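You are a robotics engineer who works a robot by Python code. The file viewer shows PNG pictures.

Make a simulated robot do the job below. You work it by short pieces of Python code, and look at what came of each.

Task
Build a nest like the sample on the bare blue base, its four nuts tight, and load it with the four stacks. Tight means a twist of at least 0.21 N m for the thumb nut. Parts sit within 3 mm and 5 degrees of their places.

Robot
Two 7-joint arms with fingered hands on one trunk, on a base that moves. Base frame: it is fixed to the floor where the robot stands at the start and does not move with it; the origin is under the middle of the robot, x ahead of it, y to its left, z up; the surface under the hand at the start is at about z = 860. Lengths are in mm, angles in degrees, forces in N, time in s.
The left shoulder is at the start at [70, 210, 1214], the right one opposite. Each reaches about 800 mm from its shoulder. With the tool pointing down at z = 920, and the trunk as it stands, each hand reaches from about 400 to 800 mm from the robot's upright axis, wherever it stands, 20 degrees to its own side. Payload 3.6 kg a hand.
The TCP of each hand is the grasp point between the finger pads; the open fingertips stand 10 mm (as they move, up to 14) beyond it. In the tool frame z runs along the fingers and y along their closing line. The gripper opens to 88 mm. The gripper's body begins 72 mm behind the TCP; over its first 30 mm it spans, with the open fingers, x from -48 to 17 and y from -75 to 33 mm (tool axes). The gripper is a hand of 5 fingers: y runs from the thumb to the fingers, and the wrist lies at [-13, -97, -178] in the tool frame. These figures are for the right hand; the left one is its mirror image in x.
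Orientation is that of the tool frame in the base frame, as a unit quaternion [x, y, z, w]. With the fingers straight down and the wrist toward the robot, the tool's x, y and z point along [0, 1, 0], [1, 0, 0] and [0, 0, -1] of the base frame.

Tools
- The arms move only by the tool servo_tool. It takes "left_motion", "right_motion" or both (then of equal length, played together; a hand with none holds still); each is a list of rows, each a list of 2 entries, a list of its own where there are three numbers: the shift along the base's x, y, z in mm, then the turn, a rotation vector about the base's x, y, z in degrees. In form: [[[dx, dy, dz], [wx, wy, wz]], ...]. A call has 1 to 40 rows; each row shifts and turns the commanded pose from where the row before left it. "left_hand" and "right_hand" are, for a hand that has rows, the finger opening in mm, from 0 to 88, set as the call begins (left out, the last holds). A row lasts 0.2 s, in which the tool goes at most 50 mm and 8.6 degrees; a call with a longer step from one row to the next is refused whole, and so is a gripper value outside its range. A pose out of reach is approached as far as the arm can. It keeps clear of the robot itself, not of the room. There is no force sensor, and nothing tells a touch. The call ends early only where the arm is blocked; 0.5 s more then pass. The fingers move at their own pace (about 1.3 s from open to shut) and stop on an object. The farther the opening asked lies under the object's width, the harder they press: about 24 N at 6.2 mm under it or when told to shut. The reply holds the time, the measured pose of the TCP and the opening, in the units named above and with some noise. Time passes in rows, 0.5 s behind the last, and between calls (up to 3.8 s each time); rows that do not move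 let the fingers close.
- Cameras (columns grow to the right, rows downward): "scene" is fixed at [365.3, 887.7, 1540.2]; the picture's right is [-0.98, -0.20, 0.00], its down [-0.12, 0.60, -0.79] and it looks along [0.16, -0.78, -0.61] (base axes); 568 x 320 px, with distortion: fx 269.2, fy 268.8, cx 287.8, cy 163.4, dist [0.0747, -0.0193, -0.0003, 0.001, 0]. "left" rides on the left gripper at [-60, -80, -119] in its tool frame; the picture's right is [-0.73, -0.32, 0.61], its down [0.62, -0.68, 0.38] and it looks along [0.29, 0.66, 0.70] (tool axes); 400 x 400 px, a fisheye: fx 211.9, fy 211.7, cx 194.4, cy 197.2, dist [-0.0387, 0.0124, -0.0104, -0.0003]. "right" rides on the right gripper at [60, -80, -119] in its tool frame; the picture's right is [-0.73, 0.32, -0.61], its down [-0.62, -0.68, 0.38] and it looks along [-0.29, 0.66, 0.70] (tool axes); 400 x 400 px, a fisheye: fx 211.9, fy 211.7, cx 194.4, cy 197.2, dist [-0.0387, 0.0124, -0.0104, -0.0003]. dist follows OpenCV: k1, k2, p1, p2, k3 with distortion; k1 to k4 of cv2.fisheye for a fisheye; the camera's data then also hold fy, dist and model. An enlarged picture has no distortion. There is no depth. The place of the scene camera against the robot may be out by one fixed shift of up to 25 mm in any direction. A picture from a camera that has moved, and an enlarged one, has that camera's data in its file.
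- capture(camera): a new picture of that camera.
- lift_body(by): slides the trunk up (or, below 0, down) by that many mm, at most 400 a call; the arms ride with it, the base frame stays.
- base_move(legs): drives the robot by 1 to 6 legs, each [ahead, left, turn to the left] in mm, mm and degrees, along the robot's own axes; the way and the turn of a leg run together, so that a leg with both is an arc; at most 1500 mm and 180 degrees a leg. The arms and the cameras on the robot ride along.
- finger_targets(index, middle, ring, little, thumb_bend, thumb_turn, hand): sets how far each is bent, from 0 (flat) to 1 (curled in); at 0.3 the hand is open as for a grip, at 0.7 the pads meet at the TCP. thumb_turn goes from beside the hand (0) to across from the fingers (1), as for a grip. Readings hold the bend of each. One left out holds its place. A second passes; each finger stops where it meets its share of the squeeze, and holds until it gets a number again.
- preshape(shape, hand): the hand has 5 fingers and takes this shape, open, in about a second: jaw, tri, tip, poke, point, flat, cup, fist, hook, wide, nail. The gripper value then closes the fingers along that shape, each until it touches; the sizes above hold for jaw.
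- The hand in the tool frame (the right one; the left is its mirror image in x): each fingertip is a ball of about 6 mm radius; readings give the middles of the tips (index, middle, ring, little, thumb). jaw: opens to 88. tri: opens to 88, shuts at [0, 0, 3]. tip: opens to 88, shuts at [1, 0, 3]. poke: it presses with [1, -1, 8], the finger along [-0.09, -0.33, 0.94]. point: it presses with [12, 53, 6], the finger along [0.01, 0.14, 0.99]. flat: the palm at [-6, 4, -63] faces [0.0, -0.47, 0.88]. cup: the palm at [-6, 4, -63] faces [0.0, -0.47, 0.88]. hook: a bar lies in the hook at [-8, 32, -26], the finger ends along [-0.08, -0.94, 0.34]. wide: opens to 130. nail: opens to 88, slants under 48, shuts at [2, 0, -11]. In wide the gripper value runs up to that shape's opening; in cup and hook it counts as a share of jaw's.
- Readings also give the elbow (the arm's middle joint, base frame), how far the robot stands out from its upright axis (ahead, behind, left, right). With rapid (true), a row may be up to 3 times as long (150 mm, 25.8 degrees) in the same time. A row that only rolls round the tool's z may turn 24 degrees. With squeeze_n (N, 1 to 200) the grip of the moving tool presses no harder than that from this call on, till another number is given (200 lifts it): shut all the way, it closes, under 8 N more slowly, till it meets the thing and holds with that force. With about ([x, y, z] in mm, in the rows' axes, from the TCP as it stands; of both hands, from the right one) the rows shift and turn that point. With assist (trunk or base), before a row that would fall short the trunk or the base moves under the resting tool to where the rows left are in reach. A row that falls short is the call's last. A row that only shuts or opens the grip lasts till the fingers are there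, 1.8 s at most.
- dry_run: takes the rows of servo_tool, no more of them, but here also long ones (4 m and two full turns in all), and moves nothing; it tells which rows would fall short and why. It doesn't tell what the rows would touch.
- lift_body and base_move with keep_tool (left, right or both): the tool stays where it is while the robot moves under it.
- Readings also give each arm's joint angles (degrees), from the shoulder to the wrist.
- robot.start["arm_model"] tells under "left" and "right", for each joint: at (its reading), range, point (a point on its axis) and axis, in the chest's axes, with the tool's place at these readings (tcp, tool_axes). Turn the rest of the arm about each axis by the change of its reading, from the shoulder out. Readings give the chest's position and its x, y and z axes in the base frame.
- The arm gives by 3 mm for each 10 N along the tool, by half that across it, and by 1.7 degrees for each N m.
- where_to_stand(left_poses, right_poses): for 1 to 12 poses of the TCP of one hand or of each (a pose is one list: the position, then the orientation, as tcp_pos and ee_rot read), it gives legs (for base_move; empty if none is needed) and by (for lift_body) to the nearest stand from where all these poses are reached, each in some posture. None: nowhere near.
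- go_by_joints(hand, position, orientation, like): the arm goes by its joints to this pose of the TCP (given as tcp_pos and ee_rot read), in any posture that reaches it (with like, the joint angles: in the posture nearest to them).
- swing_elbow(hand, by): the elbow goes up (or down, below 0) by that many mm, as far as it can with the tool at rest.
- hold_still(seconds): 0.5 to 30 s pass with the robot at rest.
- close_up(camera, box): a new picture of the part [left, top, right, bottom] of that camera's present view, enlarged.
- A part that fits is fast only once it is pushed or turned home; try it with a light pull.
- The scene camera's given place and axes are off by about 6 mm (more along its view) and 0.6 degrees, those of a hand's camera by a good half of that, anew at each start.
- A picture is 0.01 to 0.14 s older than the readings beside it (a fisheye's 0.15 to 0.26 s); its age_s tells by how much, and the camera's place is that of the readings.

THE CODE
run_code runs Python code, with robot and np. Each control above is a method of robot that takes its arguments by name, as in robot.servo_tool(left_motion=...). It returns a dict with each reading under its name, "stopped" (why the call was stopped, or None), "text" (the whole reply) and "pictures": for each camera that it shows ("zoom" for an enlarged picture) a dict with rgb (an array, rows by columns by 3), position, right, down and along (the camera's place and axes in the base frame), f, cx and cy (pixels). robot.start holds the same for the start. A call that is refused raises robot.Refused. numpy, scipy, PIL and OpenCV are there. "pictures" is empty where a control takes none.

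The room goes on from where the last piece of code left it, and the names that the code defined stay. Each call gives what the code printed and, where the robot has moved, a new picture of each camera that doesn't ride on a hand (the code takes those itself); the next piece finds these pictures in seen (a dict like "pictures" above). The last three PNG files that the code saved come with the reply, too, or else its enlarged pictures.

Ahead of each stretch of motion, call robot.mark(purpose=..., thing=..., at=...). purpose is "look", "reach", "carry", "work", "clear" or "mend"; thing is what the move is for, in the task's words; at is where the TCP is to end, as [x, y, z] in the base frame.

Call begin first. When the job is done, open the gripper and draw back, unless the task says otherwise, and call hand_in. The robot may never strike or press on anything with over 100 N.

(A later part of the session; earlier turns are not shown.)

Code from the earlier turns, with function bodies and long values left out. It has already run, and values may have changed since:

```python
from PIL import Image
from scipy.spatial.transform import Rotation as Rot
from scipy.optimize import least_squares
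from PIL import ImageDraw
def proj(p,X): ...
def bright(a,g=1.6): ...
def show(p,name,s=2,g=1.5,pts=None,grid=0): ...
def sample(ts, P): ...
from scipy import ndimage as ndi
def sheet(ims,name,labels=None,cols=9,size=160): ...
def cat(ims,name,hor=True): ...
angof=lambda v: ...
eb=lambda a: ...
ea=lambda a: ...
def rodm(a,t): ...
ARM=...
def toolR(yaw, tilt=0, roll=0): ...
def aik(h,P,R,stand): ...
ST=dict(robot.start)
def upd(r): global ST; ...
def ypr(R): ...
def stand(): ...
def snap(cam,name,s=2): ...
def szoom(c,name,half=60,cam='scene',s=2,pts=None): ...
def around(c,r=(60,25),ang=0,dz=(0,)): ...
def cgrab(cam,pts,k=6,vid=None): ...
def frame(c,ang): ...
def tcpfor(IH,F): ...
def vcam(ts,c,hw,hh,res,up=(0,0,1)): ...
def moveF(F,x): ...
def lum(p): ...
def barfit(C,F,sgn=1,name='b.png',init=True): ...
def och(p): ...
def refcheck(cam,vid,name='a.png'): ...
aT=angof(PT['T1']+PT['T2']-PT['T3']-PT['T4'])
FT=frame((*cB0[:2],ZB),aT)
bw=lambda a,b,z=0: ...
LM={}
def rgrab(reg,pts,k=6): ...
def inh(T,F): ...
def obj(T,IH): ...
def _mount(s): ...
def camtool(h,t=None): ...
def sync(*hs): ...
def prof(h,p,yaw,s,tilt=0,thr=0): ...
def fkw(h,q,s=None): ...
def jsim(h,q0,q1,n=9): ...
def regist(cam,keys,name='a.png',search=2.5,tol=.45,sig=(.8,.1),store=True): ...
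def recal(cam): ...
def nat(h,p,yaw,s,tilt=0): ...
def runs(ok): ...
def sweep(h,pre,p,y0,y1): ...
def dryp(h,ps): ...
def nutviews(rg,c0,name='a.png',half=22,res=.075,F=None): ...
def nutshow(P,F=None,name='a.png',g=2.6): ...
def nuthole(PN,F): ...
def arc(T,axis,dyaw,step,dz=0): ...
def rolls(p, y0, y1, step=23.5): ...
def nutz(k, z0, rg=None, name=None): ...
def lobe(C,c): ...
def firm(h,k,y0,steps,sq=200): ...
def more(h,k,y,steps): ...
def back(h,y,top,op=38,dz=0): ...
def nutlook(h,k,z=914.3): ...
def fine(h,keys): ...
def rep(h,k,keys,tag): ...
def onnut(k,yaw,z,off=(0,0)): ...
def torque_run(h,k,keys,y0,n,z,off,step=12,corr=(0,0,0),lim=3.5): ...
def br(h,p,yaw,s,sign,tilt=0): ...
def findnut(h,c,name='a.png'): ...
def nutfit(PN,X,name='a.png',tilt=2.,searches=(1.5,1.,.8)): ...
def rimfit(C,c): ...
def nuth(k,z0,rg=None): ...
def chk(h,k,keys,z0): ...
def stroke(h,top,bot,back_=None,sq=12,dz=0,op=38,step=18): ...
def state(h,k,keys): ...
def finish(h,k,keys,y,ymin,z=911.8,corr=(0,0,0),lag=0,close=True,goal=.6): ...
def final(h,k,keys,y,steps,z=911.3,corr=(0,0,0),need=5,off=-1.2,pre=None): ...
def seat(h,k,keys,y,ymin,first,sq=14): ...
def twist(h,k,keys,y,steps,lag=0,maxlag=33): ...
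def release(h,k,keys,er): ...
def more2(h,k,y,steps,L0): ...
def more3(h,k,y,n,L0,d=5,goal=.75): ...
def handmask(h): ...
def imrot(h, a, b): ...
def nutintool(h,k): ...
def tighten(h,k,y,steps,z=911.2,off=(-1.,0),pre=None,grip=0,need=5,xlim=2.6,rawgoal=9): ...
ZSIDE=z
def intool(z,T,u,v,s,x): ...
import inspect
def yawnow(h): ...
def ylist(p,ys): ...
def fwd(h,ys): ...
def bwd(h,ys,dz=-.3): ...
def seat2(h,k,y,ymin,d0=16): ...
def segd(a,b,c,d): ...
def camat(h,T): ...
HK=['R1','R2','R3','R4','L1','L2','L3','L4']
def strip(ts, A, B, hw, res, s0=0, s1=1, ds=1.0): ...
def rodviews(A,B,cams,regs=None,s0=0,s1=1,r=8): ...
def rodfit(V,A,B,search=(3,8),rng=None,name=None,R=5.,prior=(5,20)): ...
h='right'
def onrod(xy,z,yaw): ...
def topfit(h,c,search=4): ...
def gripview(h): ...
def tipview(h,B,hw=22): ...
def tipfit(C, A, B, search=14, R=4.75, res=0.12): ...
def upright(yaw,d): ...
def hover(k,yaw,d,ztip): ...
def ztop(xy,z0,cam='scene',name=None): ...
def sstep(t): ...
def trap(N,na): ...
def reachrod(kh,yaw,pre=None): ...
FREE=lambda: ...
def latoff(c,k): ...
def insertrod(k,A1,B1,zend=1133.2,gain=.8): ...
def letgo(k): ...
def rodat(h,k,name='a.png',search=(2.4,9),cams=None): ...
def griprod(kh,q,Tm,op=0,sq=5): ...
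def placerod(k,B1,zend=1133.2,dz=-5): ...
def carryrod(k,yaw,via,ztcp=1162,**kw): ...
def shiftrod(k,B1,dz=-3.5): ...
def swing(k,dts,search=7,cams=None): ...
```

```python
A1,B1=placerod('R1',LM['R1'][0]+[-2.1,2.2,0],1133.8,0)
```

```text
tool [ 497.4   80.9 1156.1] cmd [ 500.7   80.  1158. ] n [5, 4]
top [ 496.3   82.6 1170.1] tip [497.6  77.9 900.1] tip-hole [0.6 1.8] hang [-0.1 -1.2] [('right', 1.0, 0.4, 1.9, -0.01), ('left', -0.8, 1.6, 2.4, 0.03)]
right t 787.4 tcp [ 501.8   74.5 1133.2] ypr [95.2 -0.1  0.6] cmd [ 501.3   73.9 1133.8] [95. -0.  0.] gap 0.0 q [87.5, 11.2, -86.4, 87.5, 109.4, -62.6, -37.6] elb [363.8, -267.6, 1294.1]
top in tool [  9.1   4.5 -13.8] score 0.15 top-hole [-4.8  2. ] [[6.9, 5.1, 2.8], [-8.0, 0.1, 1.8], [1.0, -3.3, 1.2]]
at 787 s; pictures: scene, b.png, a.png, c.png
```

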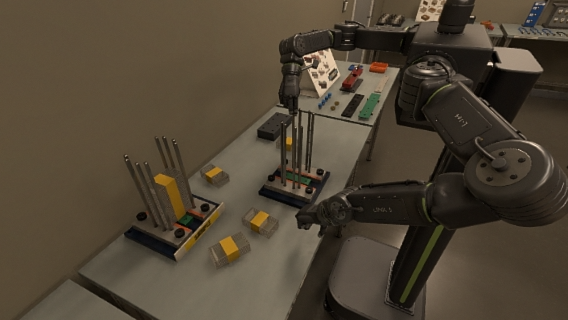

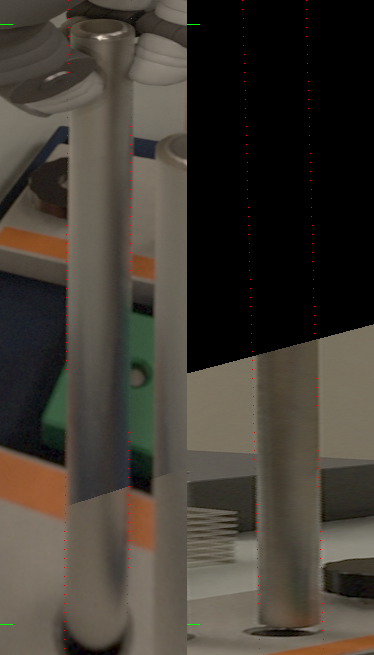

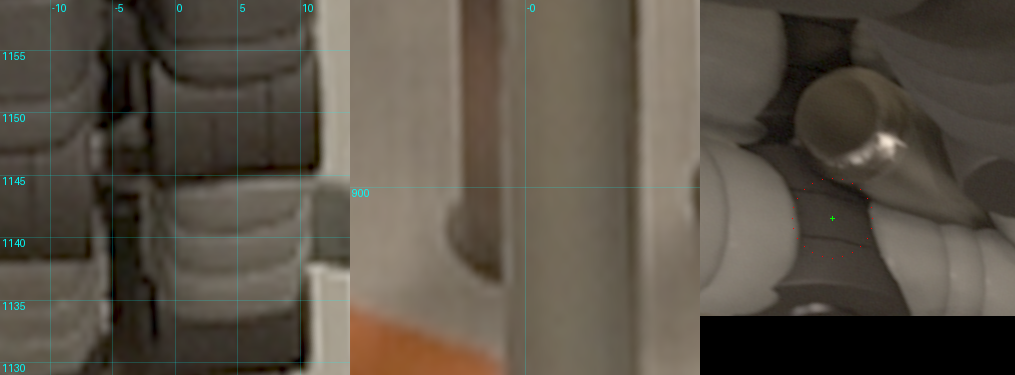

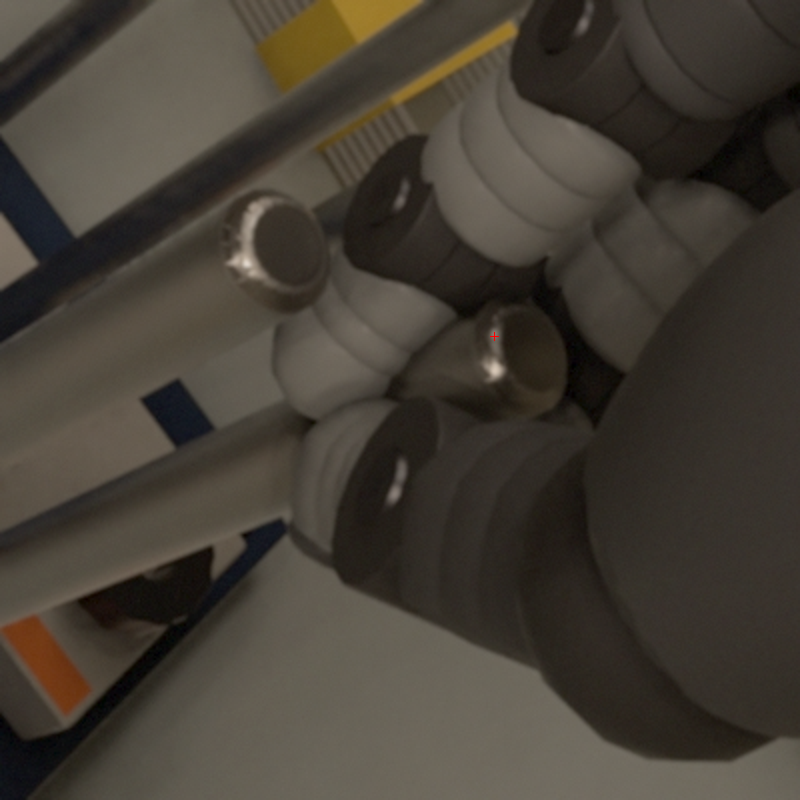

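```python
pre=letgo('R1');upd(robot.hold_still(seconds=.5))
szoom(LM['R1'][0],'a.png',20,'left');szoom([*LM['R1'][0][:2],1135],'b.png',30,'right',pts=[[*LM['R1'][0][:2],1147]])
szoom([820,385,990],'c.png',130)
```

```text
gap 23.1
at 789 s; pictures: scene, a.png, b.png, c.png
```

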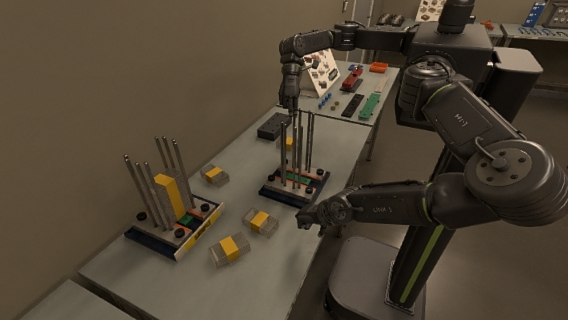

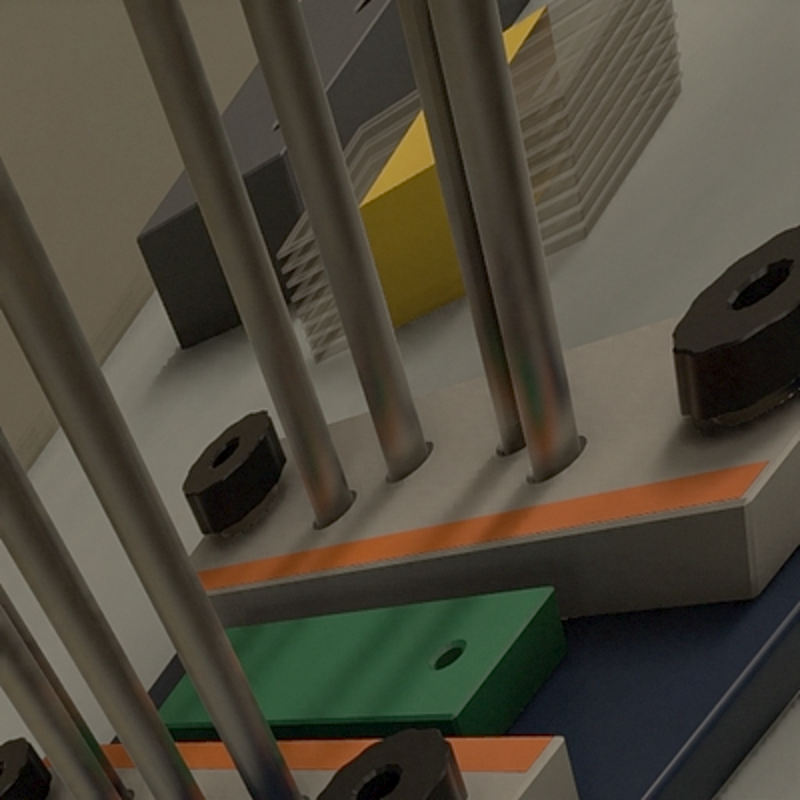

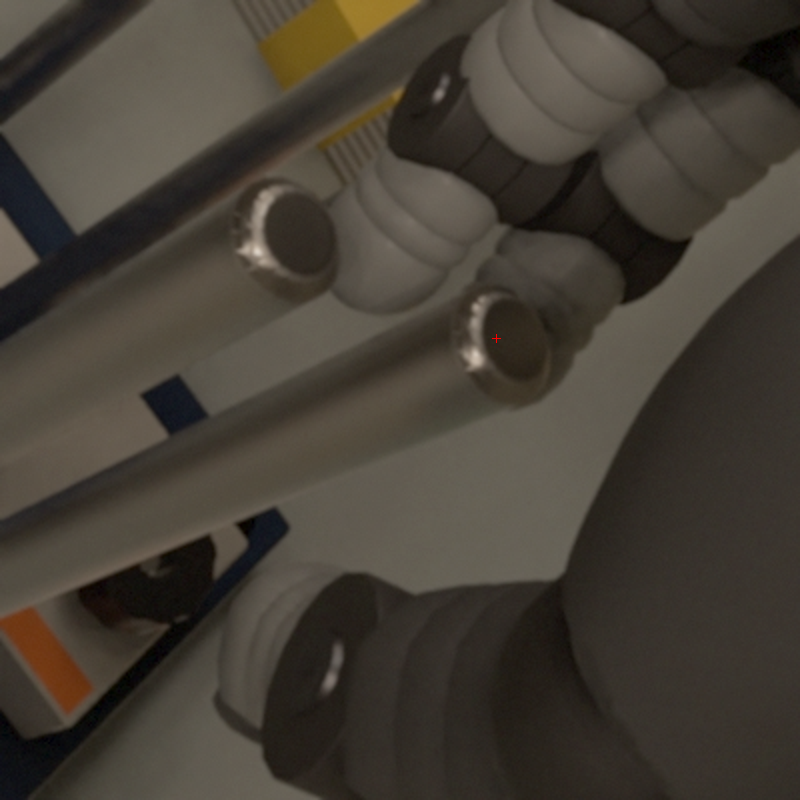

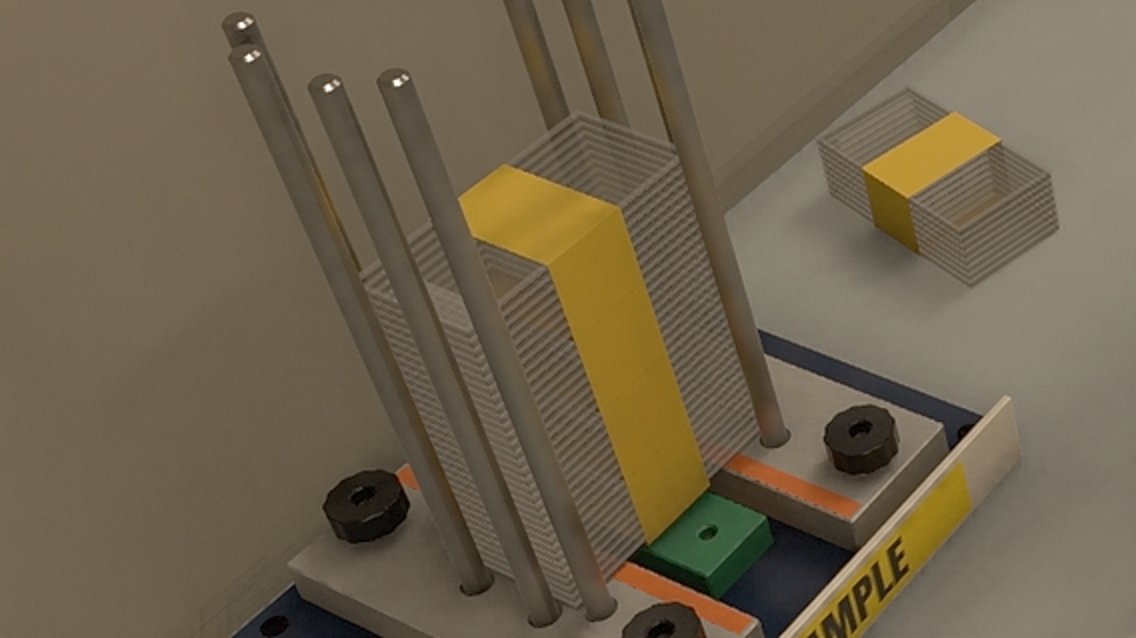

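```python
szoom([300,150,350],'a.png',420);snap('left','b.png');szoom([640,320,880],'c.png',150)
print(ARM['left']['d'][0],ARM['left']['d'][-1],ST['stands out'],ST['robot x, y, heading'],stand())
```

```text
600.883852068262 240.61007451406064 [529.0, 267.0, 560.0, 298.0] [50.6, 60.0, -13.9] (54.6, 59.2, np.float64(-13.809735175444525), 1309.1)
at 789 s; pictures: a.png, b.png, c.png
```

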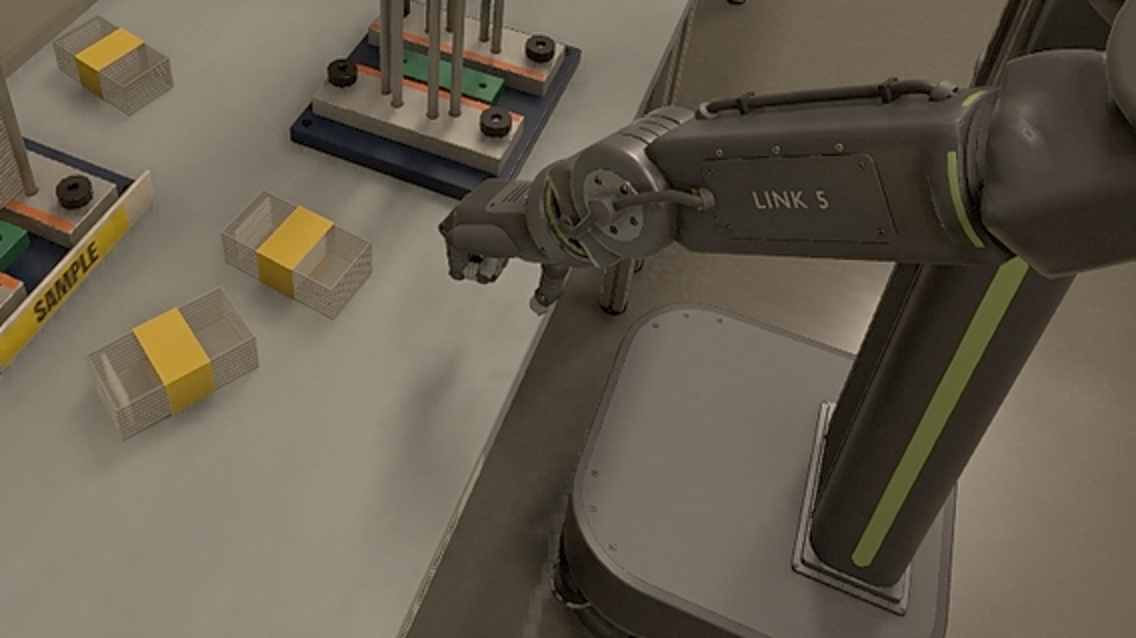

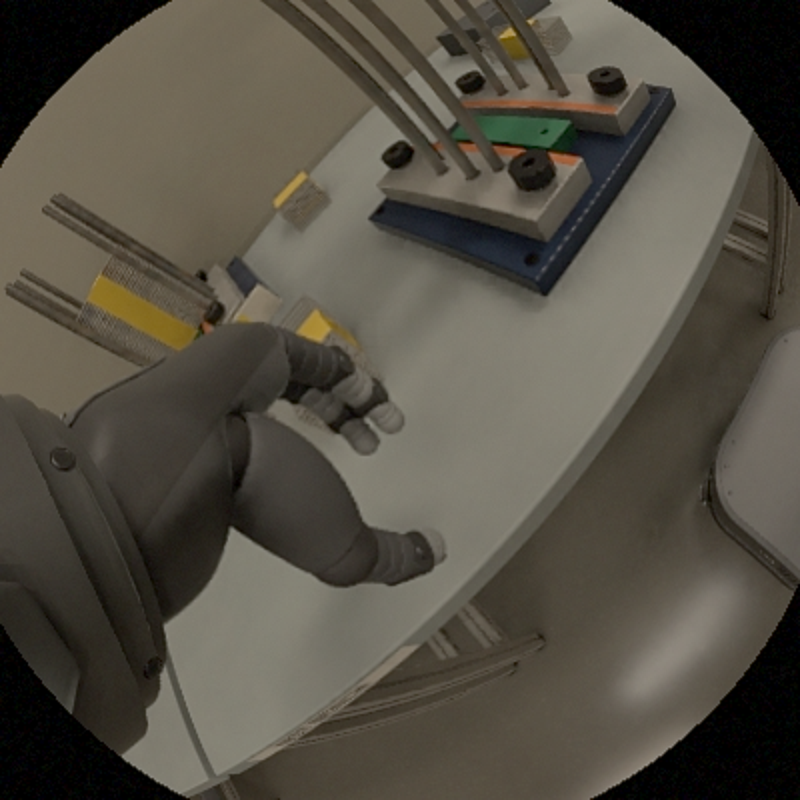

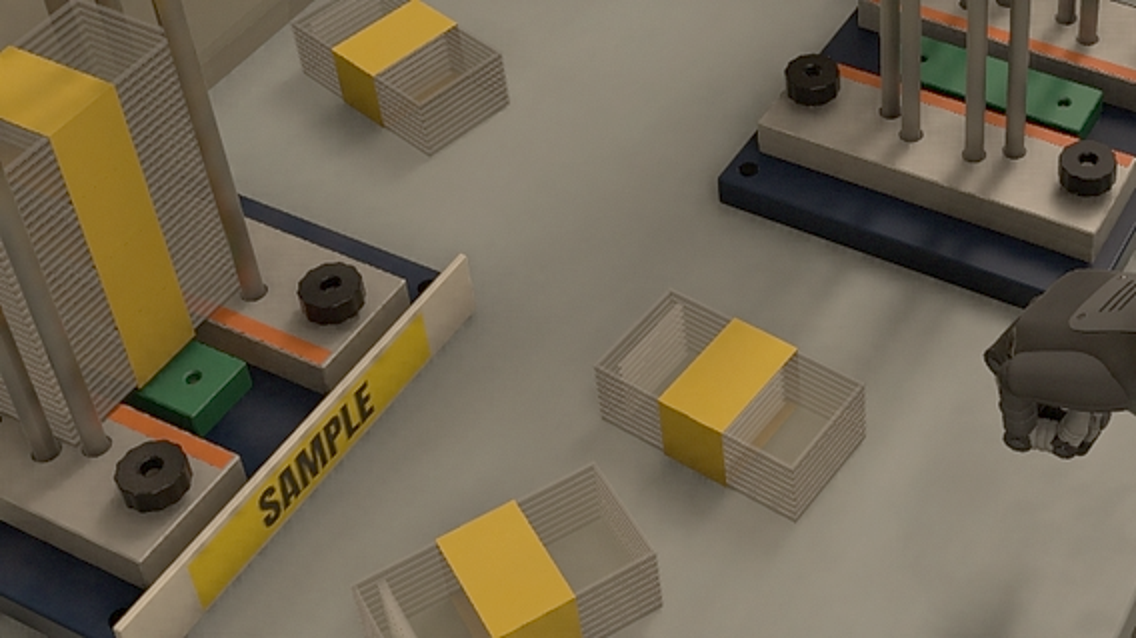

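```python
NC=np.array(FT[0][:2]) if isinstance(FT,tuple) else np.array([476.3,130.9]);print(NC,aT)
STK={'S1':(550,-113,173),'S2':(788,163,-27),'S3':(553,350,-20),'S4':(612,468,45)}
def gp(h,c,yaw,z,off=13):
    R=toolR(yaw);return np.array([c[0],c[1],z])+R[:,0]*(off if h=='right' else -off)
def mm(h,c,yaw,zs,s,tilt=0): return min(br(h,gp(h,c,yaw,z),yaw,s,-1,tilt)[0] for z in zs)
s0=stand()
for z in(1200,1305,1400):
    s=(*s0[:3],z);print(z,'ins R',[round(mm('right',NC,-14,[zz],s)) for zz in(915,1030,1190)],'ins L',[round(mm('left',NC,-14,[zz],s)) for zz in(915,1030,1190)],'ins R166',[round(mm('right',NC,166,[zz],s)) for zz in(915,1030,1190)],'ins L166',[round(mm('left',NC,166,[zz],s)) for zz in(915,1030,1190)],
      'S1 R',round(mm('right',STK['S1'],83,[880],s)),'S3 L',round(mm('left',STK['S3'],-110,[880],s)),'S4 L',round(mm('left',STK['S4'],-45,[880],s)))
res=[]
for hd in(-14,-30,-45,5):
  for da in(100,150,200,250,300):
    for db in(-100,0,100,200,300):
      c=np.array(s0[:2])+da*ea(-14)[:2]+db*eb(-14)[:2]
      for z in(1200,1300,1400):
        s=(c[0],c[1],hd,z);a=mm('left',STK['S2'],-117,[880],s);b=mm('right',STK['S2'],63,[880],s)
        if a>0: res.append(('L',hd,da,db,z,round(a),round(mm('left',NC,-14,[1030,1190],s))))
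        if b>0: res.append(('R',hd,da,db,z,round(b),round(mm('right',NC,166,[1030,1190],s))))
for k in'LR':
    print([r for r in sorted([r for r in res if r[0]==k],key=lambda r:-min(r[5:]))[:14]])
print(sorted([r for r in res if r[0]=='L' and r[1]==-14],key=lambda r:(r[2],-r[5]))[:20])
```

```text
[476.3 130.9] -14.249558849441582
1200 ins R [3, 5, 7] ins L [3, -99, 10] ins R166 [-5, -11, -34] ins L166 [5, -1, -20] S1 R 35 S3 L 15 S4 L 39
1305 ins R [3, 3, 7] ins L [12, 2, -99] ins R166 [-99, -5, -17] ins L166 [10, 5, -7] S1 R 37 S3 L 21 S4 L 40
1400 ins R [6, 3, 4] ins L [23, 11, -99] ins R166 [-99, -10, -8] ins L166 [12, 9, 1] S1 R 13 S3 L 19 S4 L 12
[('L', -30, 100, 300, 1200, 32, 9), ('L', -14, 100, 200, 1200, 20, 7), ('L', 5, 150, 200, 1200, 12, 7), ('L', -30, 100, 300, 1300, 32, 6), ('L', -14, 100, 200, 1300, 5, 7), ('L', -30, 150, 300, 1200, 38, 5), ('L', -45, 100, 300, 1200, 35, 4), ('L', -45, 100, 300, 1300, 38, 3), ('L', -14, 150, 200, 1200, 28, 2), ('L', -45, 150, 300, 1200, 39, 2), ('L', 5, 200, 200, 1200, 25, 2), ('L', -14, 150, 200, 1300, 30, 1), ('L', -45, 200, 300, 1200, 31, 1), ('L', -14, 200, 200, 1200, 33, 0)]
[('R', 5, 250, 0, 1300, 29, 22), ('R', 5, 250, 0, 1400, 19, 24), ('R', 5, 300, 0, 1300, 30, 19), ('R', 5, 300, 0, 1400, 23, 19), ('R', -14, 250, 100, 1300, 24, 17), ('R', 5, 150, 100, 1400, 17, 18), ('R', 5, 200, 0, 1300, 27, 17), ('R', -14, 250, 100, 1400, 16, 20), ('R', -14, 300, 100, 1300, 26, 16), ('R', -14, 300, 100, 1400, 21, 14), ('R', 5, 150, 100, 1300, 44, 14), ('R', 5, 300, 0, 1200, 32, 14), ('R', -14, 200, 100, 1300, 19, 13), ('R', -30, 250, 200, 1400, 14, 13)]
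[('L', -14, 100, 200, 1200, 20, 7), ('L', -14, 100, 300, 1200, 17, -6), ('L', -14, 100, 100, 1200, 14, -99), ('L', -14, 100, 200, 1300, 5, 7), ('L', -14, 100, 0, 1200, 4, -99), ('L', -14, 100, 100, 1300, 4, -99), ('L', -14, 150, 300, 1200, 31, -10), ('L', -14, 150, 200, 1300, 30, 1), ('L', -14, 150, 200, 1200, 28, 2), ('L', -14, 150, 100, 1300, 24, -99), ('L', -14, 150, 300, 1300, 24, -6), ('L', -14, 150, 100, 1200, 23, -99), ('L', -14, 150, 0, 1200, 15, -99), ('L', -14, 150, 0, 1300, 15, -99), ('L', -14, 150, -100, 1200, 2, -99), ('L', -14, 150, 200, 1400, 1, -3), ('L', -14, 200, 300, 1300, 39, -11), ('L', -14, 200, 200, 1300, 37, -6), ('L', -14, 200, 300, 1200, 37, -19), ('L', -14, 200, 200, 1200, 33, 0)]
at 789 s; pictures: none, as the robot has not moved
```

```python
Tm=camtool('right');print(Tm[0],ypr(Tm[1]))
def toolview(T,y,name,xr=(-90,110),zr=(-260,20),res=.25,cam='scene',C=None):
    pts=[T[0]+T[1]@np.array([x,y,z]) for x in np.linspace(*xr,5) for z in np.linspace(*zr,8)];C=C or cgrab(cam,pts)
    xs=np.arange(*xr,res);zs=np.arange(*zr,res);P=T[0]+xs[None,:,None]*T[1][:,0]+y*T[1][:,1]+zs[:,None,None]*T[1][:,2]
    im=Image.fromarray(bright(sample(C,P),1.9));d=ImageDraw.Draw(im,'RGBA')
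    for x in range(-80,110,20): u=(x-xr[0])/res;d.line([u,0,u,im.height],fill=(0,255,255,60));d.text((u+2,2),str(x),fill=(0,255,255))
    for z in range(-240,20,20): v=(z-zr[0])/res;d.line([0,v,im.width,v],fill=(0,255,255,60));d.text((2,v),str(z),fill=(0,255,255))
    im.save(name);return im
toolview(Tm,-45,'a.png')
Tl=camtool('left');print(Tl[0],ypr(Tl[1]));szoom(Tl[0]+[-40,20,100],'b.png',110)
show(ZSIDE,'c.png') if isinstance(ZSIDE,dict) else print(type(ZSIDE),len(ZSIDE))
```

```text
[ 501.3   74.2 1132.5] [95.2 -0.1  0.6]
[387.4 387.6 930.4] [-29.7   0.3  -0. ]
at 789 s; pictures: a.png, b.png, c.png
```

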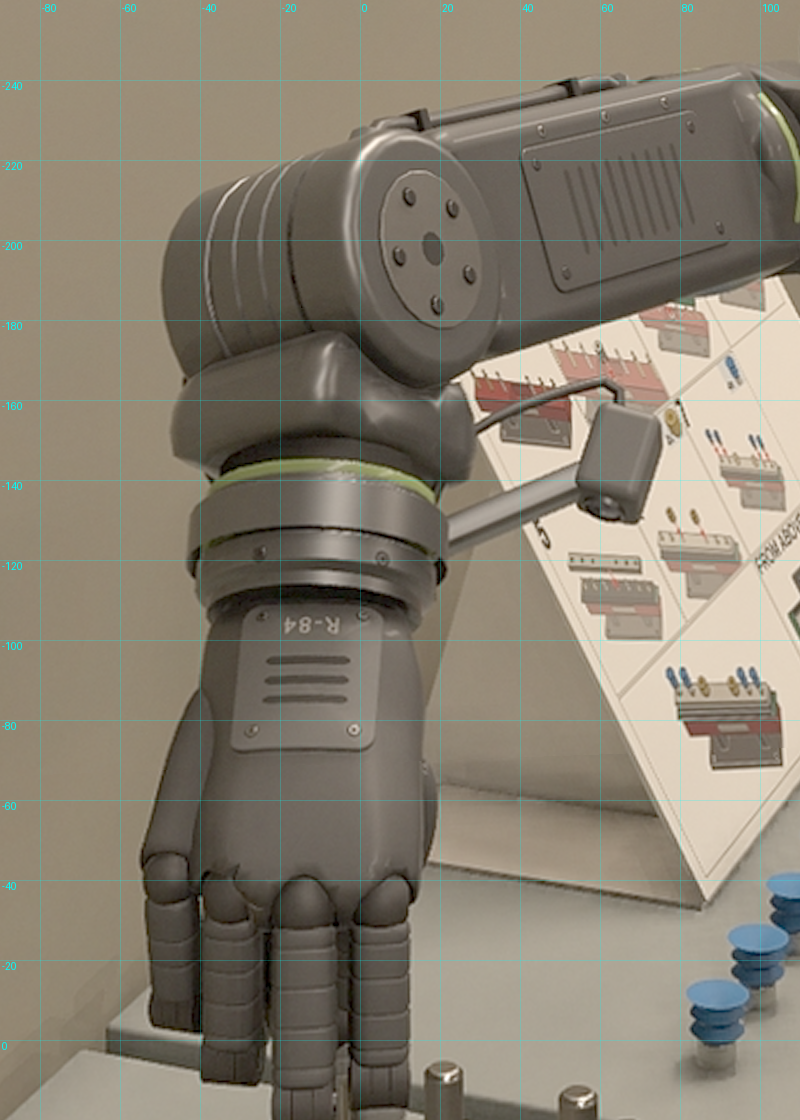

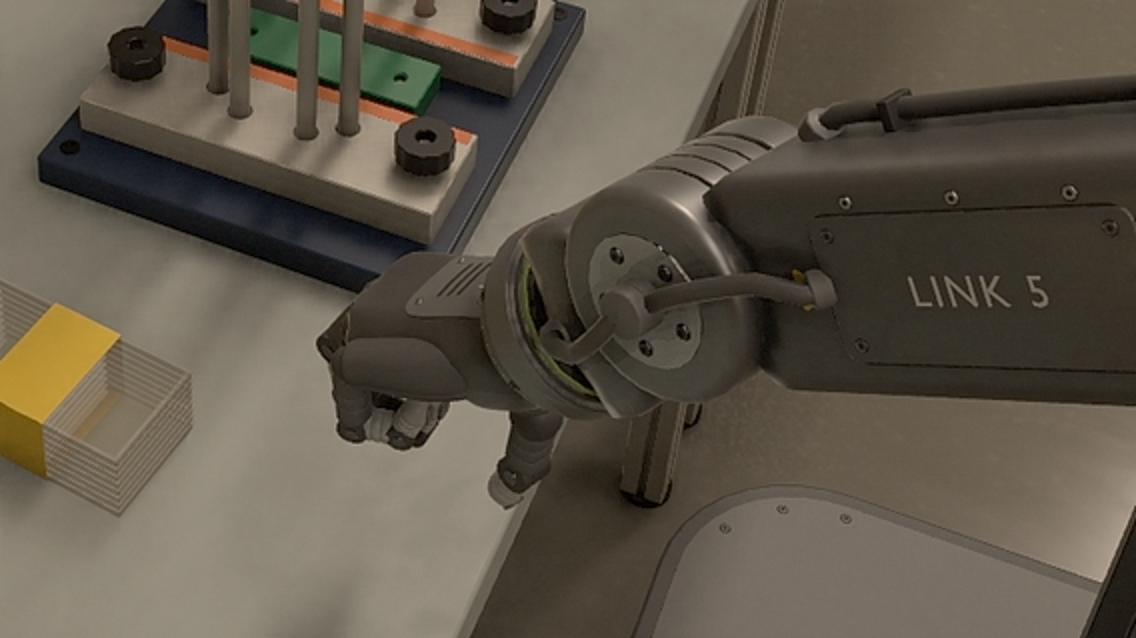

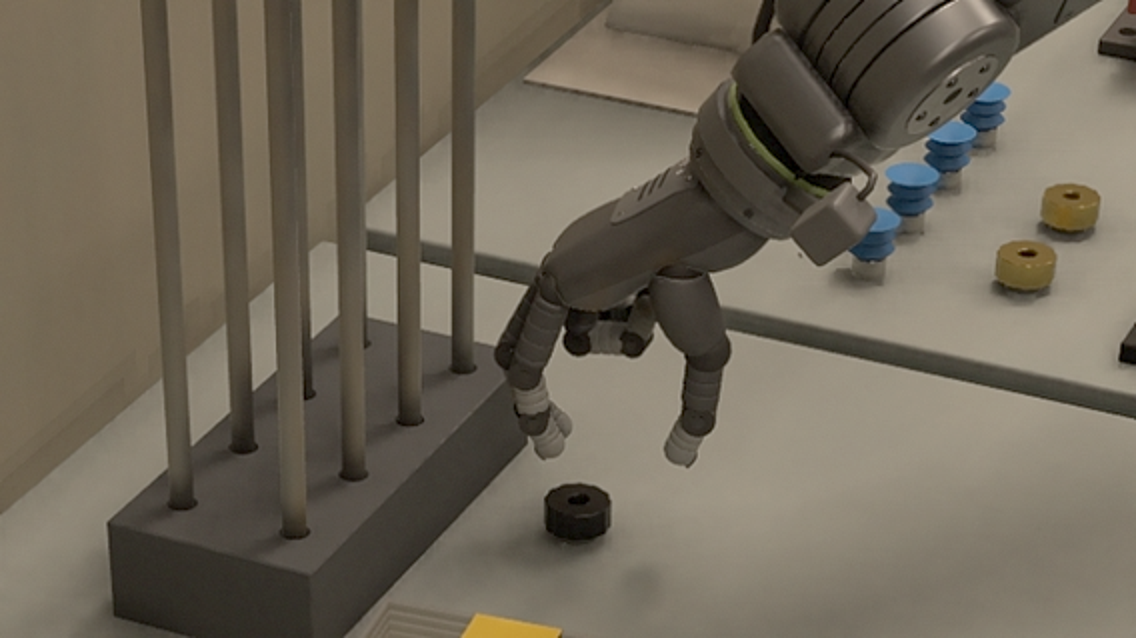

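```python
RODS=[LM[k][0][:2] for k in HK];SCN=np.array([820,385.]);RODS_S=[SCN+a*ea(aT)[:2]+b*eb(aT)[:2] for a in(-33.5,33.5) for b in(-48,48)]+[SCN+a*ea(aT)[:2]+b*eb(aT)[:2] for a in(-17,17) for b in(-59,59)]
RA=np.array(RODS+RODS_S)
def rodclear(P):
    d=np.linalg.norm(P[...,None,:2]-RA,axis=-1);dz=np.maximum(P[...,2]-1147,0)[...,None];return np.sqrt(d**2+dz**2).min(-1)-4.75
def ev(h,p,yaw,s,tilt=0,full=False):
    R=toolR(yaw,tilt);r=aik(h,p,R,s)
    if r is None: return (-99,None,None,None) if full else -99
    q,mg,E=r;Wr=np.array(p)+R@ARM[h]['wt'];Rz=rodm(np.array([0,0,1.]),np.radians(s[2]));S=Rz@ARM[h]['S']+[s[0],s[1],s[3]];El=(E-[s[0],s[1],s[3]])@Rz;sg=1 if h=='left' else -1
    ok=(q[:,5]<0)&(q[:,2]<0)&((sg*El[:,1]>230)|(El[:,0]>260))&(mg>-20)
    if not ok.any(): return (-98,None,None,None) if full else -98
    q,mg,E=q[ok],mg[ok],E[ok];t=np.linspace(.1,1,8)[:,None]
    cl=np.minimum(rodclear(Wr+t*(E[:,None]-Wr)).min(1)-40,rodclear(S+t*(E[:,None]-S)).min(1)-65);m=np.minimum(mg,cl);i=m.argmax()
    return (m[i],q[i],E[i],cl[i]) if full else m[i]
def evs(h,c,yaw,zs,s): return min(ev(h,gp(h,c,yaw,z,12),yaw,s) for z in zs)
res=[];import time as _t;t0=_t.time()
for hd in(-14,-30,0):
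  for da in(-100,-50,0,50,100,150):
    for db in(0,100,200,300,400):
      c=np.array(s0[:2])+da*ea(-14)[:2]+db*eb(-14)[:2];row={}
      for z in(1150,1230,1310,1400):
        s=(c[0],c[1],hd,z)
        for nm,hh,cc,yw,zs in[('S1',  'right',STK['S1'],83,[880]),('S2','left',STK['S2'],-117,[880]),('S3','left',STK['S3'],-110,[880]),('S4','left',STK['S4'],-45,[880]),('iR','right',NC,-14,[920,1050,1180]),('iL','left',NC,-14,[950,1060,1180])]:
            v=evs(hh,cc,yw,zs,s)
            if v>row.get(nm,(-999,))[0]: row[nm]=(int(v),z)
      res.append((hd,da,db,row))
print(_t.time()-t0)
for r in res:
    if r[0]==-14 or min(v[0] for v in r[3].values())>0: print(r[:3],' '.join('%s %3d@%d'%(k,*v) for k,v in r[3].items()))
```

```text
15.929614782333374
(-14, -100, 0) S1  14@1150 S2 -99@1150 S3   7@1230 S4  31@1150 iR   7@1310 iL  19@1400
(-14, -100, 100) S1  12@1150 S2 -99@1150 S3  20@1310 S4  48@1230 iR  18@1400 iL  18@1310
(-14, -100, 200) S1   2@1150 S2 -99@1150 S3  30@1310 S4  55@1310 iR  19@1310 iL  18@1400
(-14, -100, 300) S1 -99@1150 S2 -99@1150 S3  36@1310 S4  52@1310 iR  19@1400 iL  12@1400
(-14, -100, 400) S1 -99@1150 S2 -99@1150 S3  39@1310 S4  53@1400 iR  19@1400 iL  -2@1230
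(-14, -50, 0) S1  28@1230 S2 -99@1150 S3  15@1310 S4  37@1230 iR   5@1400 iL   9@1400
(-14, -50, 100) S1  24@1230 S2 -99@1150 S3  27@1310 S4  53@1310 iR  14@1400 iL  15@1150
(-14, -50, 200) S1  16@1230 S2 -99@1150 S3  36@1400 S4  58@1400 iR  15@1150 iL  17@1230
(-14, -50, 300) S1   2@1150 S2 -99@1150 S3  42@1400 S4  60@1400 iR  11@1310 iL  10@1400
(-14, -50, 400) S1 -99@1150 S2 -99@1150 S3  42@1310 S4  51@1400 iR   8@1400 iL  -1@1230
(-14, 0, 0) S1  36@1310 S2 -99@1150 S3  21@1310 S4  39@1310 iR   3@1400 iL -99@1150
(-14, 0, 100) S1  32@1310 S2 -99@1150 S3  32@1400 S4  56@1310 iR   7@1400 iL   6@1400
(-14, 0, 200) S1  24@1310 S2 -99@1150 S3  41@1400 S4  59@1400 iR  11@1150 iL  15@1230
(-14, 0, 300) S1  13@1230 S2 -99@1150 S3  45@1400 S4  51@1400 iR   1@1310 iL   7@1230
(-14, 0, 400) S1  -4@1150 S2 -99@1150 S3  46@1400 S4  47@1400 iR -99@1150 iL  -3@1230
(-14, 50, 0) S1  41@1310 S2 -99@1150 S3  25@1400 S4  41@1310 iR   0@1310 iL -99@1150
(-14, 50, 100) S1  38@1400 S2 -99@1150 S3  37@1400 S4  57@1400 iR   1@1230 iL -99@1150
(-14, 50, 200) S1  31@1310 S2   0@1150 S3  46@1400 S4  50@1400 iR   3@1400 iL  10@1230
(-14, 50, 300) S1  20@1310 S2 -99@1150 S3  48@1400 S4  42@1400 iR -99@1150 iL   2@1400
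(-14, 50, 400) S1   6@1230 S2 -99@1150 S3  48@1400 S4  41@1400 iR -99@1150 iL  -5@1310
(-14, 100, 0) S1  45@1400 S2   3@1230 S3  29@1400 S4  40@1400 iR  -5@1400 iL -99@1150
(-14, 100, 100) S1  44@1400 S2  13@1230 S3  41@1400 S4  49@1400 iR  -4@1230 iL -99@1150
(-14, 100, 200) S1  36@1400 S2   1@1310 S3  46@1400 S4  43@1400 iR -99@1150 iL   5@1230
(-14, 100, 300) S1  26@1310 S2   0@1230 S3  43@1400 S4  35@1400 iR -99@1150 iL  -3@1230
(-14, 100, 400) S1  13@1310 S2  -3@1150 S3  47@1400 S4  34@1400 iR -99@1150 iL  -9@1310
(-14, 150, 0) S1  48@1400 S2  15@1230 S3  32@1400 S4  36@1400 iR -10@1400 iL -99@1150
(-14, 150, 100) S1  47@1400 S2   7@1310 S3  45@1400 S4  33@1400 iR  -9@1230 iL -99@1150
(-14, 150, 200) S1  40@1400 S2   1@1310 S3  38@1400 S4  38@1400 iR -99@1150 iL   1@1150
(-14, 150, 300) S1  30@1400 S2   0@1310 S3  36@1400 S4  30@1400 iR -99@1150 iL  -7@1230
(-14, 150, 400) S1  17@1310 S2  -6@1230 S3  40@1400 S4  29@1400 iR -99@1150 iL -14@1310
(-30, 0, 200) S1  15@1230 S2   4@1150 S3  46@1400 S4  52@1400 iR  15@1400 iL   6@1230
(-30, 50, 200) S1  23@1310 S2   5@1310 S3  46@1400 S4  45@1400 iR  13@1150 iL   1@1310
at 789 s; pictures: none, as the robot has not moved
```

```python
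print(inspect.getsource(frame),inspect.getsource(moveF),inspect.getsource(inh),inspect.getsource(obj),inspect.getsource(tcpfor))
ims=[]
for k in STK:
    c=np.array([*STK[k][:2],877.]);C=cgrab('scene',around(c,(60,35),STK[k][2],(-18,18)));p=vcam(C,c,70,50,.2);ims.append(Image.fromarray(bright(p['rgb'],1.5)))
M=Image.new('RGB',(1400,1000))
for i,im in enumerate(ims): M.paste(im,((i%2)*700,(i//2)*500))
M.save('a.png')
```

```text
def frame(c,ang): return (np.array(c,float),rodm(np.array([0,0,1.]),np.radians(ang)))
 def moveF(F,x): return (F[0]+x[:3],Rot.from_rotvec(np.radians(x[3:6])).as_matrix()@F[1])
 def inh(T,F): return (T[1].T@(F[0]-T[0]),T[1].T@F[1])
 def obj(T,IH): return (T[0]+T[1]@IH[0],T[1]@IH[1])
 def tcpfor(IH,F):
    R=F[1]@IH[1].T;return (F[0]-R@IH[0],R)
at 789 s; pictures: a.png
```

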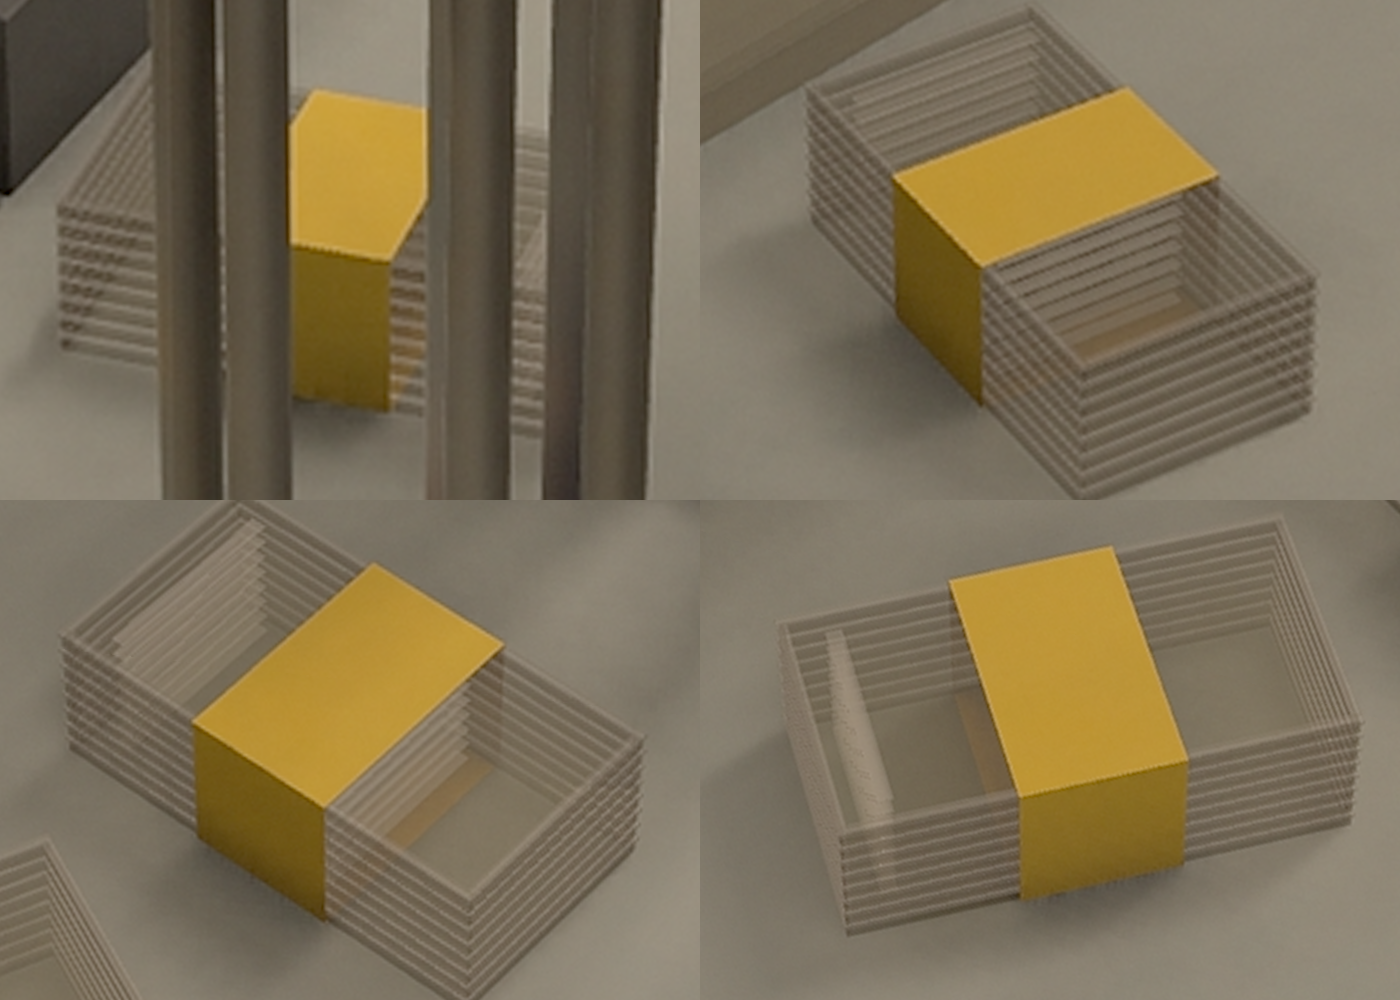

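```python
BD=np.array([17.,27.6,36.5])
def bandedges(F,o,bd):
    w,d,H=bd;t=np.linspace(.1,.9,11)[:,None];oc=F[1].T@(o-F[0]);sy=1 if oc[1]>0 else -1;E=[]
    seg=lambda a,b:np.array(a,float)+t*(np.array(b,float)-np.array(a,float))
    if oc[2]>0:
        E+=[(seg((w,-d,0),(w,d,0)),(1,0,0),'y'),(seg((-w,-d,0),(-w,d,0)),(-1,0,0),'y'),(seg((-w,-sy*d,0),(w,-sy*d,0)),(0,-sy,0),'y')]
    if abs(oc[1])>d+15:
        E+=[(seg((-w,sy*d,0),(w,sy*d,0)),(0,0,-1) if oc[2]>0 else(0,0,1),'l' if oc[2]>0 else 'y'),(seg((w,sy*d,0),(w,sy*d,-H)),(1,0,0),'y'),(seg((-w,sy*d,0),(-w,sy*d,-H)),(-1,0,0),'y'),(seg((-w,sy*d,-H),(w,sy*d,-H)),(0,0,-1),'y')]
    else: E+=[(seg((-w,sy*d,0),(w,sy*d,0)),(0,sy,0),'y')]
    return E
def stackviews(F,cams,regs=None,hw=60):
    c=F[0]+F[1]@np.array([0,0,-15.]);pts=[F[0]+F[1]@np.array([x,y,z]) for x in(-26,0,26) for y in(-36,-12,12,36) for z in(6,-18,-42)];out=[]
    for cam in cams:
        C=rgrab(regs[cam],pts) if regs and cam in regs else cgrab(cam,pts);p=vcam(C,c,hw,hw,.2);p['cam']=cam;out.append(p)
    return out
def stackfit(P,F,prior=(6,6,.3,.2,.2,6),searches=(6,3,1.5,.7),name='a.png',fitdim=False,quiet=False):
    x=np.zeros(9);chs=[]
    for p in P:
        a=ndi.gaussian_filter(p['rgb'],(1,1,0));Y=((a[...,0]+a[...,1])/2-a[...,2])/(a.sum(2)/3+10);chs.append(dict(y=Y,l=np.log(a[...,:2].mean(2)+5)))
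    def mod(x): return (F[0]+x[:3],F[1]@Rot.from_rotvec(np.radians(x[3:6])).as_matrix()),BD+x[6:]
    for sr in searches:
        M=[];Fx,bd=mod(x)
        for p,ch in zip(P,chs):
            mm=.2;s=np.arange(-sr/mm,sr/mm+.01,.25)
            for pts,nrm,kind in bandedges(Fx,p['position'],bd):
                X=Fx[0]+pts@Fx[1].T;uv=proj(p,X);t=uv[-1]-uv[0];t/=np.linalg.norm(t);n=np.array([t[1],-t[0]])
                if (proj(p,X[5]+Fx[1]@np.array(nrm,float))[0]-uv[5])@n<0: n=-n
                for P_,u in zip(pts,uv):
                    q=u+s[:,None]*n;v=ndi.map_coordinates(ch[kind],[q[:,1],q[:,0]],order=1,mode='nearest');d=-ndi.gaussian_filter1d(np.gradient(v),4);i=d.argmax()
                    if i in(0,len(s)-1): continue
                    qi=np.array([q[i]-8*n,q[i]+8*n]);yi,yo=ndi.map_coordinates(ch['y'],[qi[:,1],qi[:,0]],order=1,mode='nearest')
                    if yi<.6 or (kind=='y' and yi-yo<.3) or (kind=='l' and yo<.6): continue
                    M.append((p,P_/bd,q[i],n,mm))
        def res(x):
            Fx,bd=mod(x);r=[]
            for p in P:
                m=[k for k in M if k[0] is p]
                if m: r.append(((proj(p,Fx[0]+(np.array([k[1] for k in m])*bd)@Fx[1].T)-np.array([k[2] for k in m]))*np.array([k[3] for k in m])).sum(1)*.2/.15)
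            return np.r_[np.concatenate(r),x[:6]/np.array(prior)*2,x[6:]/(3 if fitdim else .01)]
        x=least_squares(res,x,loss='cauchy' if sr<4 else 'soft_l1').x
    e=res(x)[:-9]*.15;Fx,bd=mod(x)
    if not quiet: print('centre',Fx[0],'head %.1f'%angof(Fx[1][:,0]),'lean',np.round(np.degrees(Fx[1][2,:2]),2).tolist(),'n',len(M),'med %.2f'%np.median(np.abs(e)),np.round(bd,2).tolist() if fitdim else '')
    ims=[]
    for p in P:
        im=Image.fromarray(bright(p['rgb'],1.5));d=ImageDraw.Draw(im)
        for pp,P_,q,n,mm in M:
            if pp is p: u=proj(p,Fx[0]+Fx[1]@(P_*bd))[0];d.ellipse([u[0]-1.5,u[1]-1.5,u[0]+1.5,u[1]+1.5],fill=(255,0,0))
        for sx in(-1,1):
            for sy in(-1,1):
                for z in(0,-BD[2]): u=proj(p,Fx[0]+Fx[1]@np.array([sx*53,sy*27.3,z]))[0];d.line([u[0]-5,u[1],u[0]+5,u[1]],fill=(0,255,0));d.line([u[0],u[1]-5,u[0],u[1]+5],fill=(0,255,0))
        ims.append(im)
    if name: cat(ims,name)
    return Fx,ims
SF={};ims=[]
for k in STK:
    F=frame([*STK[k][:2],895.1],STK[k][2]);P=stackviews(F,['scene'],hw=70);SF[k],im=stackfit(P,F,name=None,fitdim=k!='S1');ims+=im
sheet(ims,'a.png',cols=2,size=600)
```

```text
centre [ 550.4 -113.4  895.1] head 172.9 lean [-0.01, 0.74] n 33 med 0.09 
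centre [787.8 161.3 895.1] head -29.5 lean [0.05, -1.36] n 65 med 0.07 [18.0, 27.51, 36.72]
centre [553.9 347.8 895.1] head -21.5 lean [-0.88, -1.34] n 68 med 0.03 [17.77, 27.65, 36.96]
centre [612.8 460.4 895.1] head 45.8 lean [-0.61, 0.03] n 64 med 0.06 [17.52, 28.02, 35.67]
at 789 s; pictures: a.png
```

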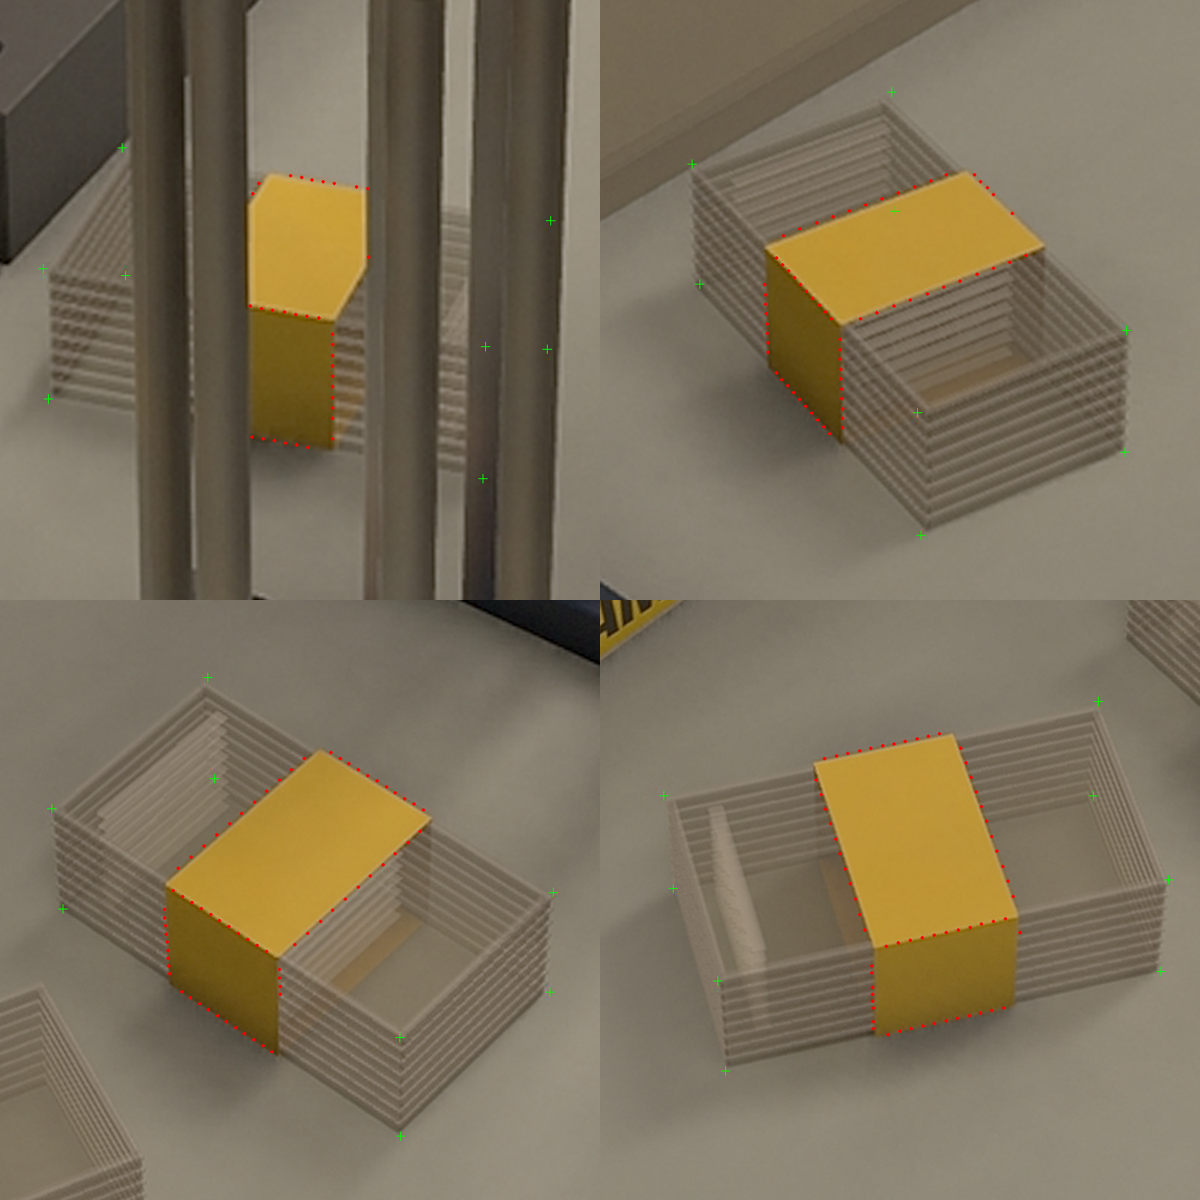

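```python
src=inspect.getsource(stackfit).replace("chs.append(dict(y=Y,l=np.log(a[...,:2].mean(2)+5)))","chs.append(dict(r=Y,y=(a[...,0]+a[...,1])/2-a[...,2],l=a[...,:2].mean(2)))").replace("ndi.map_coordinates(ch['y'],[qi","ndi.map_coordinates(ch['r'],[qi").replace("sx*53,sy*27.3","sx*SL,sy*SW")
SL,SW=52.,26.7;exec(src);STSRC=src
ims=[]
for k in STK:
    F=frame(SF[k][0],angof(SF[k][1][:,0]));P=stackviews(F,['scene'],hw=70);SF[k],im=stackfit(P,F,(6,6,.05,.02,.02,6),name=None,fitdim=k!='S1');ims+=im
sheet(ims,'a.png',cols=2,size=600)
tp=[np.array([*x,1147.]) for x in RODS_S];z1=szoom([820,385,1140],'b.png',75,pts=tp);z2=szoom([820,385,1100],'c.png',110,'left',pts=tp)
```

```text
centre [ 549.9 -113.3  895.1] head 172.4 lean [-0.0, 0.0] n 37 med 0.09 
centre [787.7 161.4 895.1] head -27.6 lean [-0.0, -0.0] n 77 med 0.05 [17.04, 27.63, 35.72]
centre [553.9 348.  895.1] head -20.5 lean [-0.0, -0.0] n 77 med 0.05 [16.98, 27.67, 35.77]
centre [612.6 460.6 895.1] head 45.8 lean [0.0, -0.0] n 77 med 0.00 [16.98, 27.68, 35.83]
at 789 s; pictures: a.png, b.png, c.png
```

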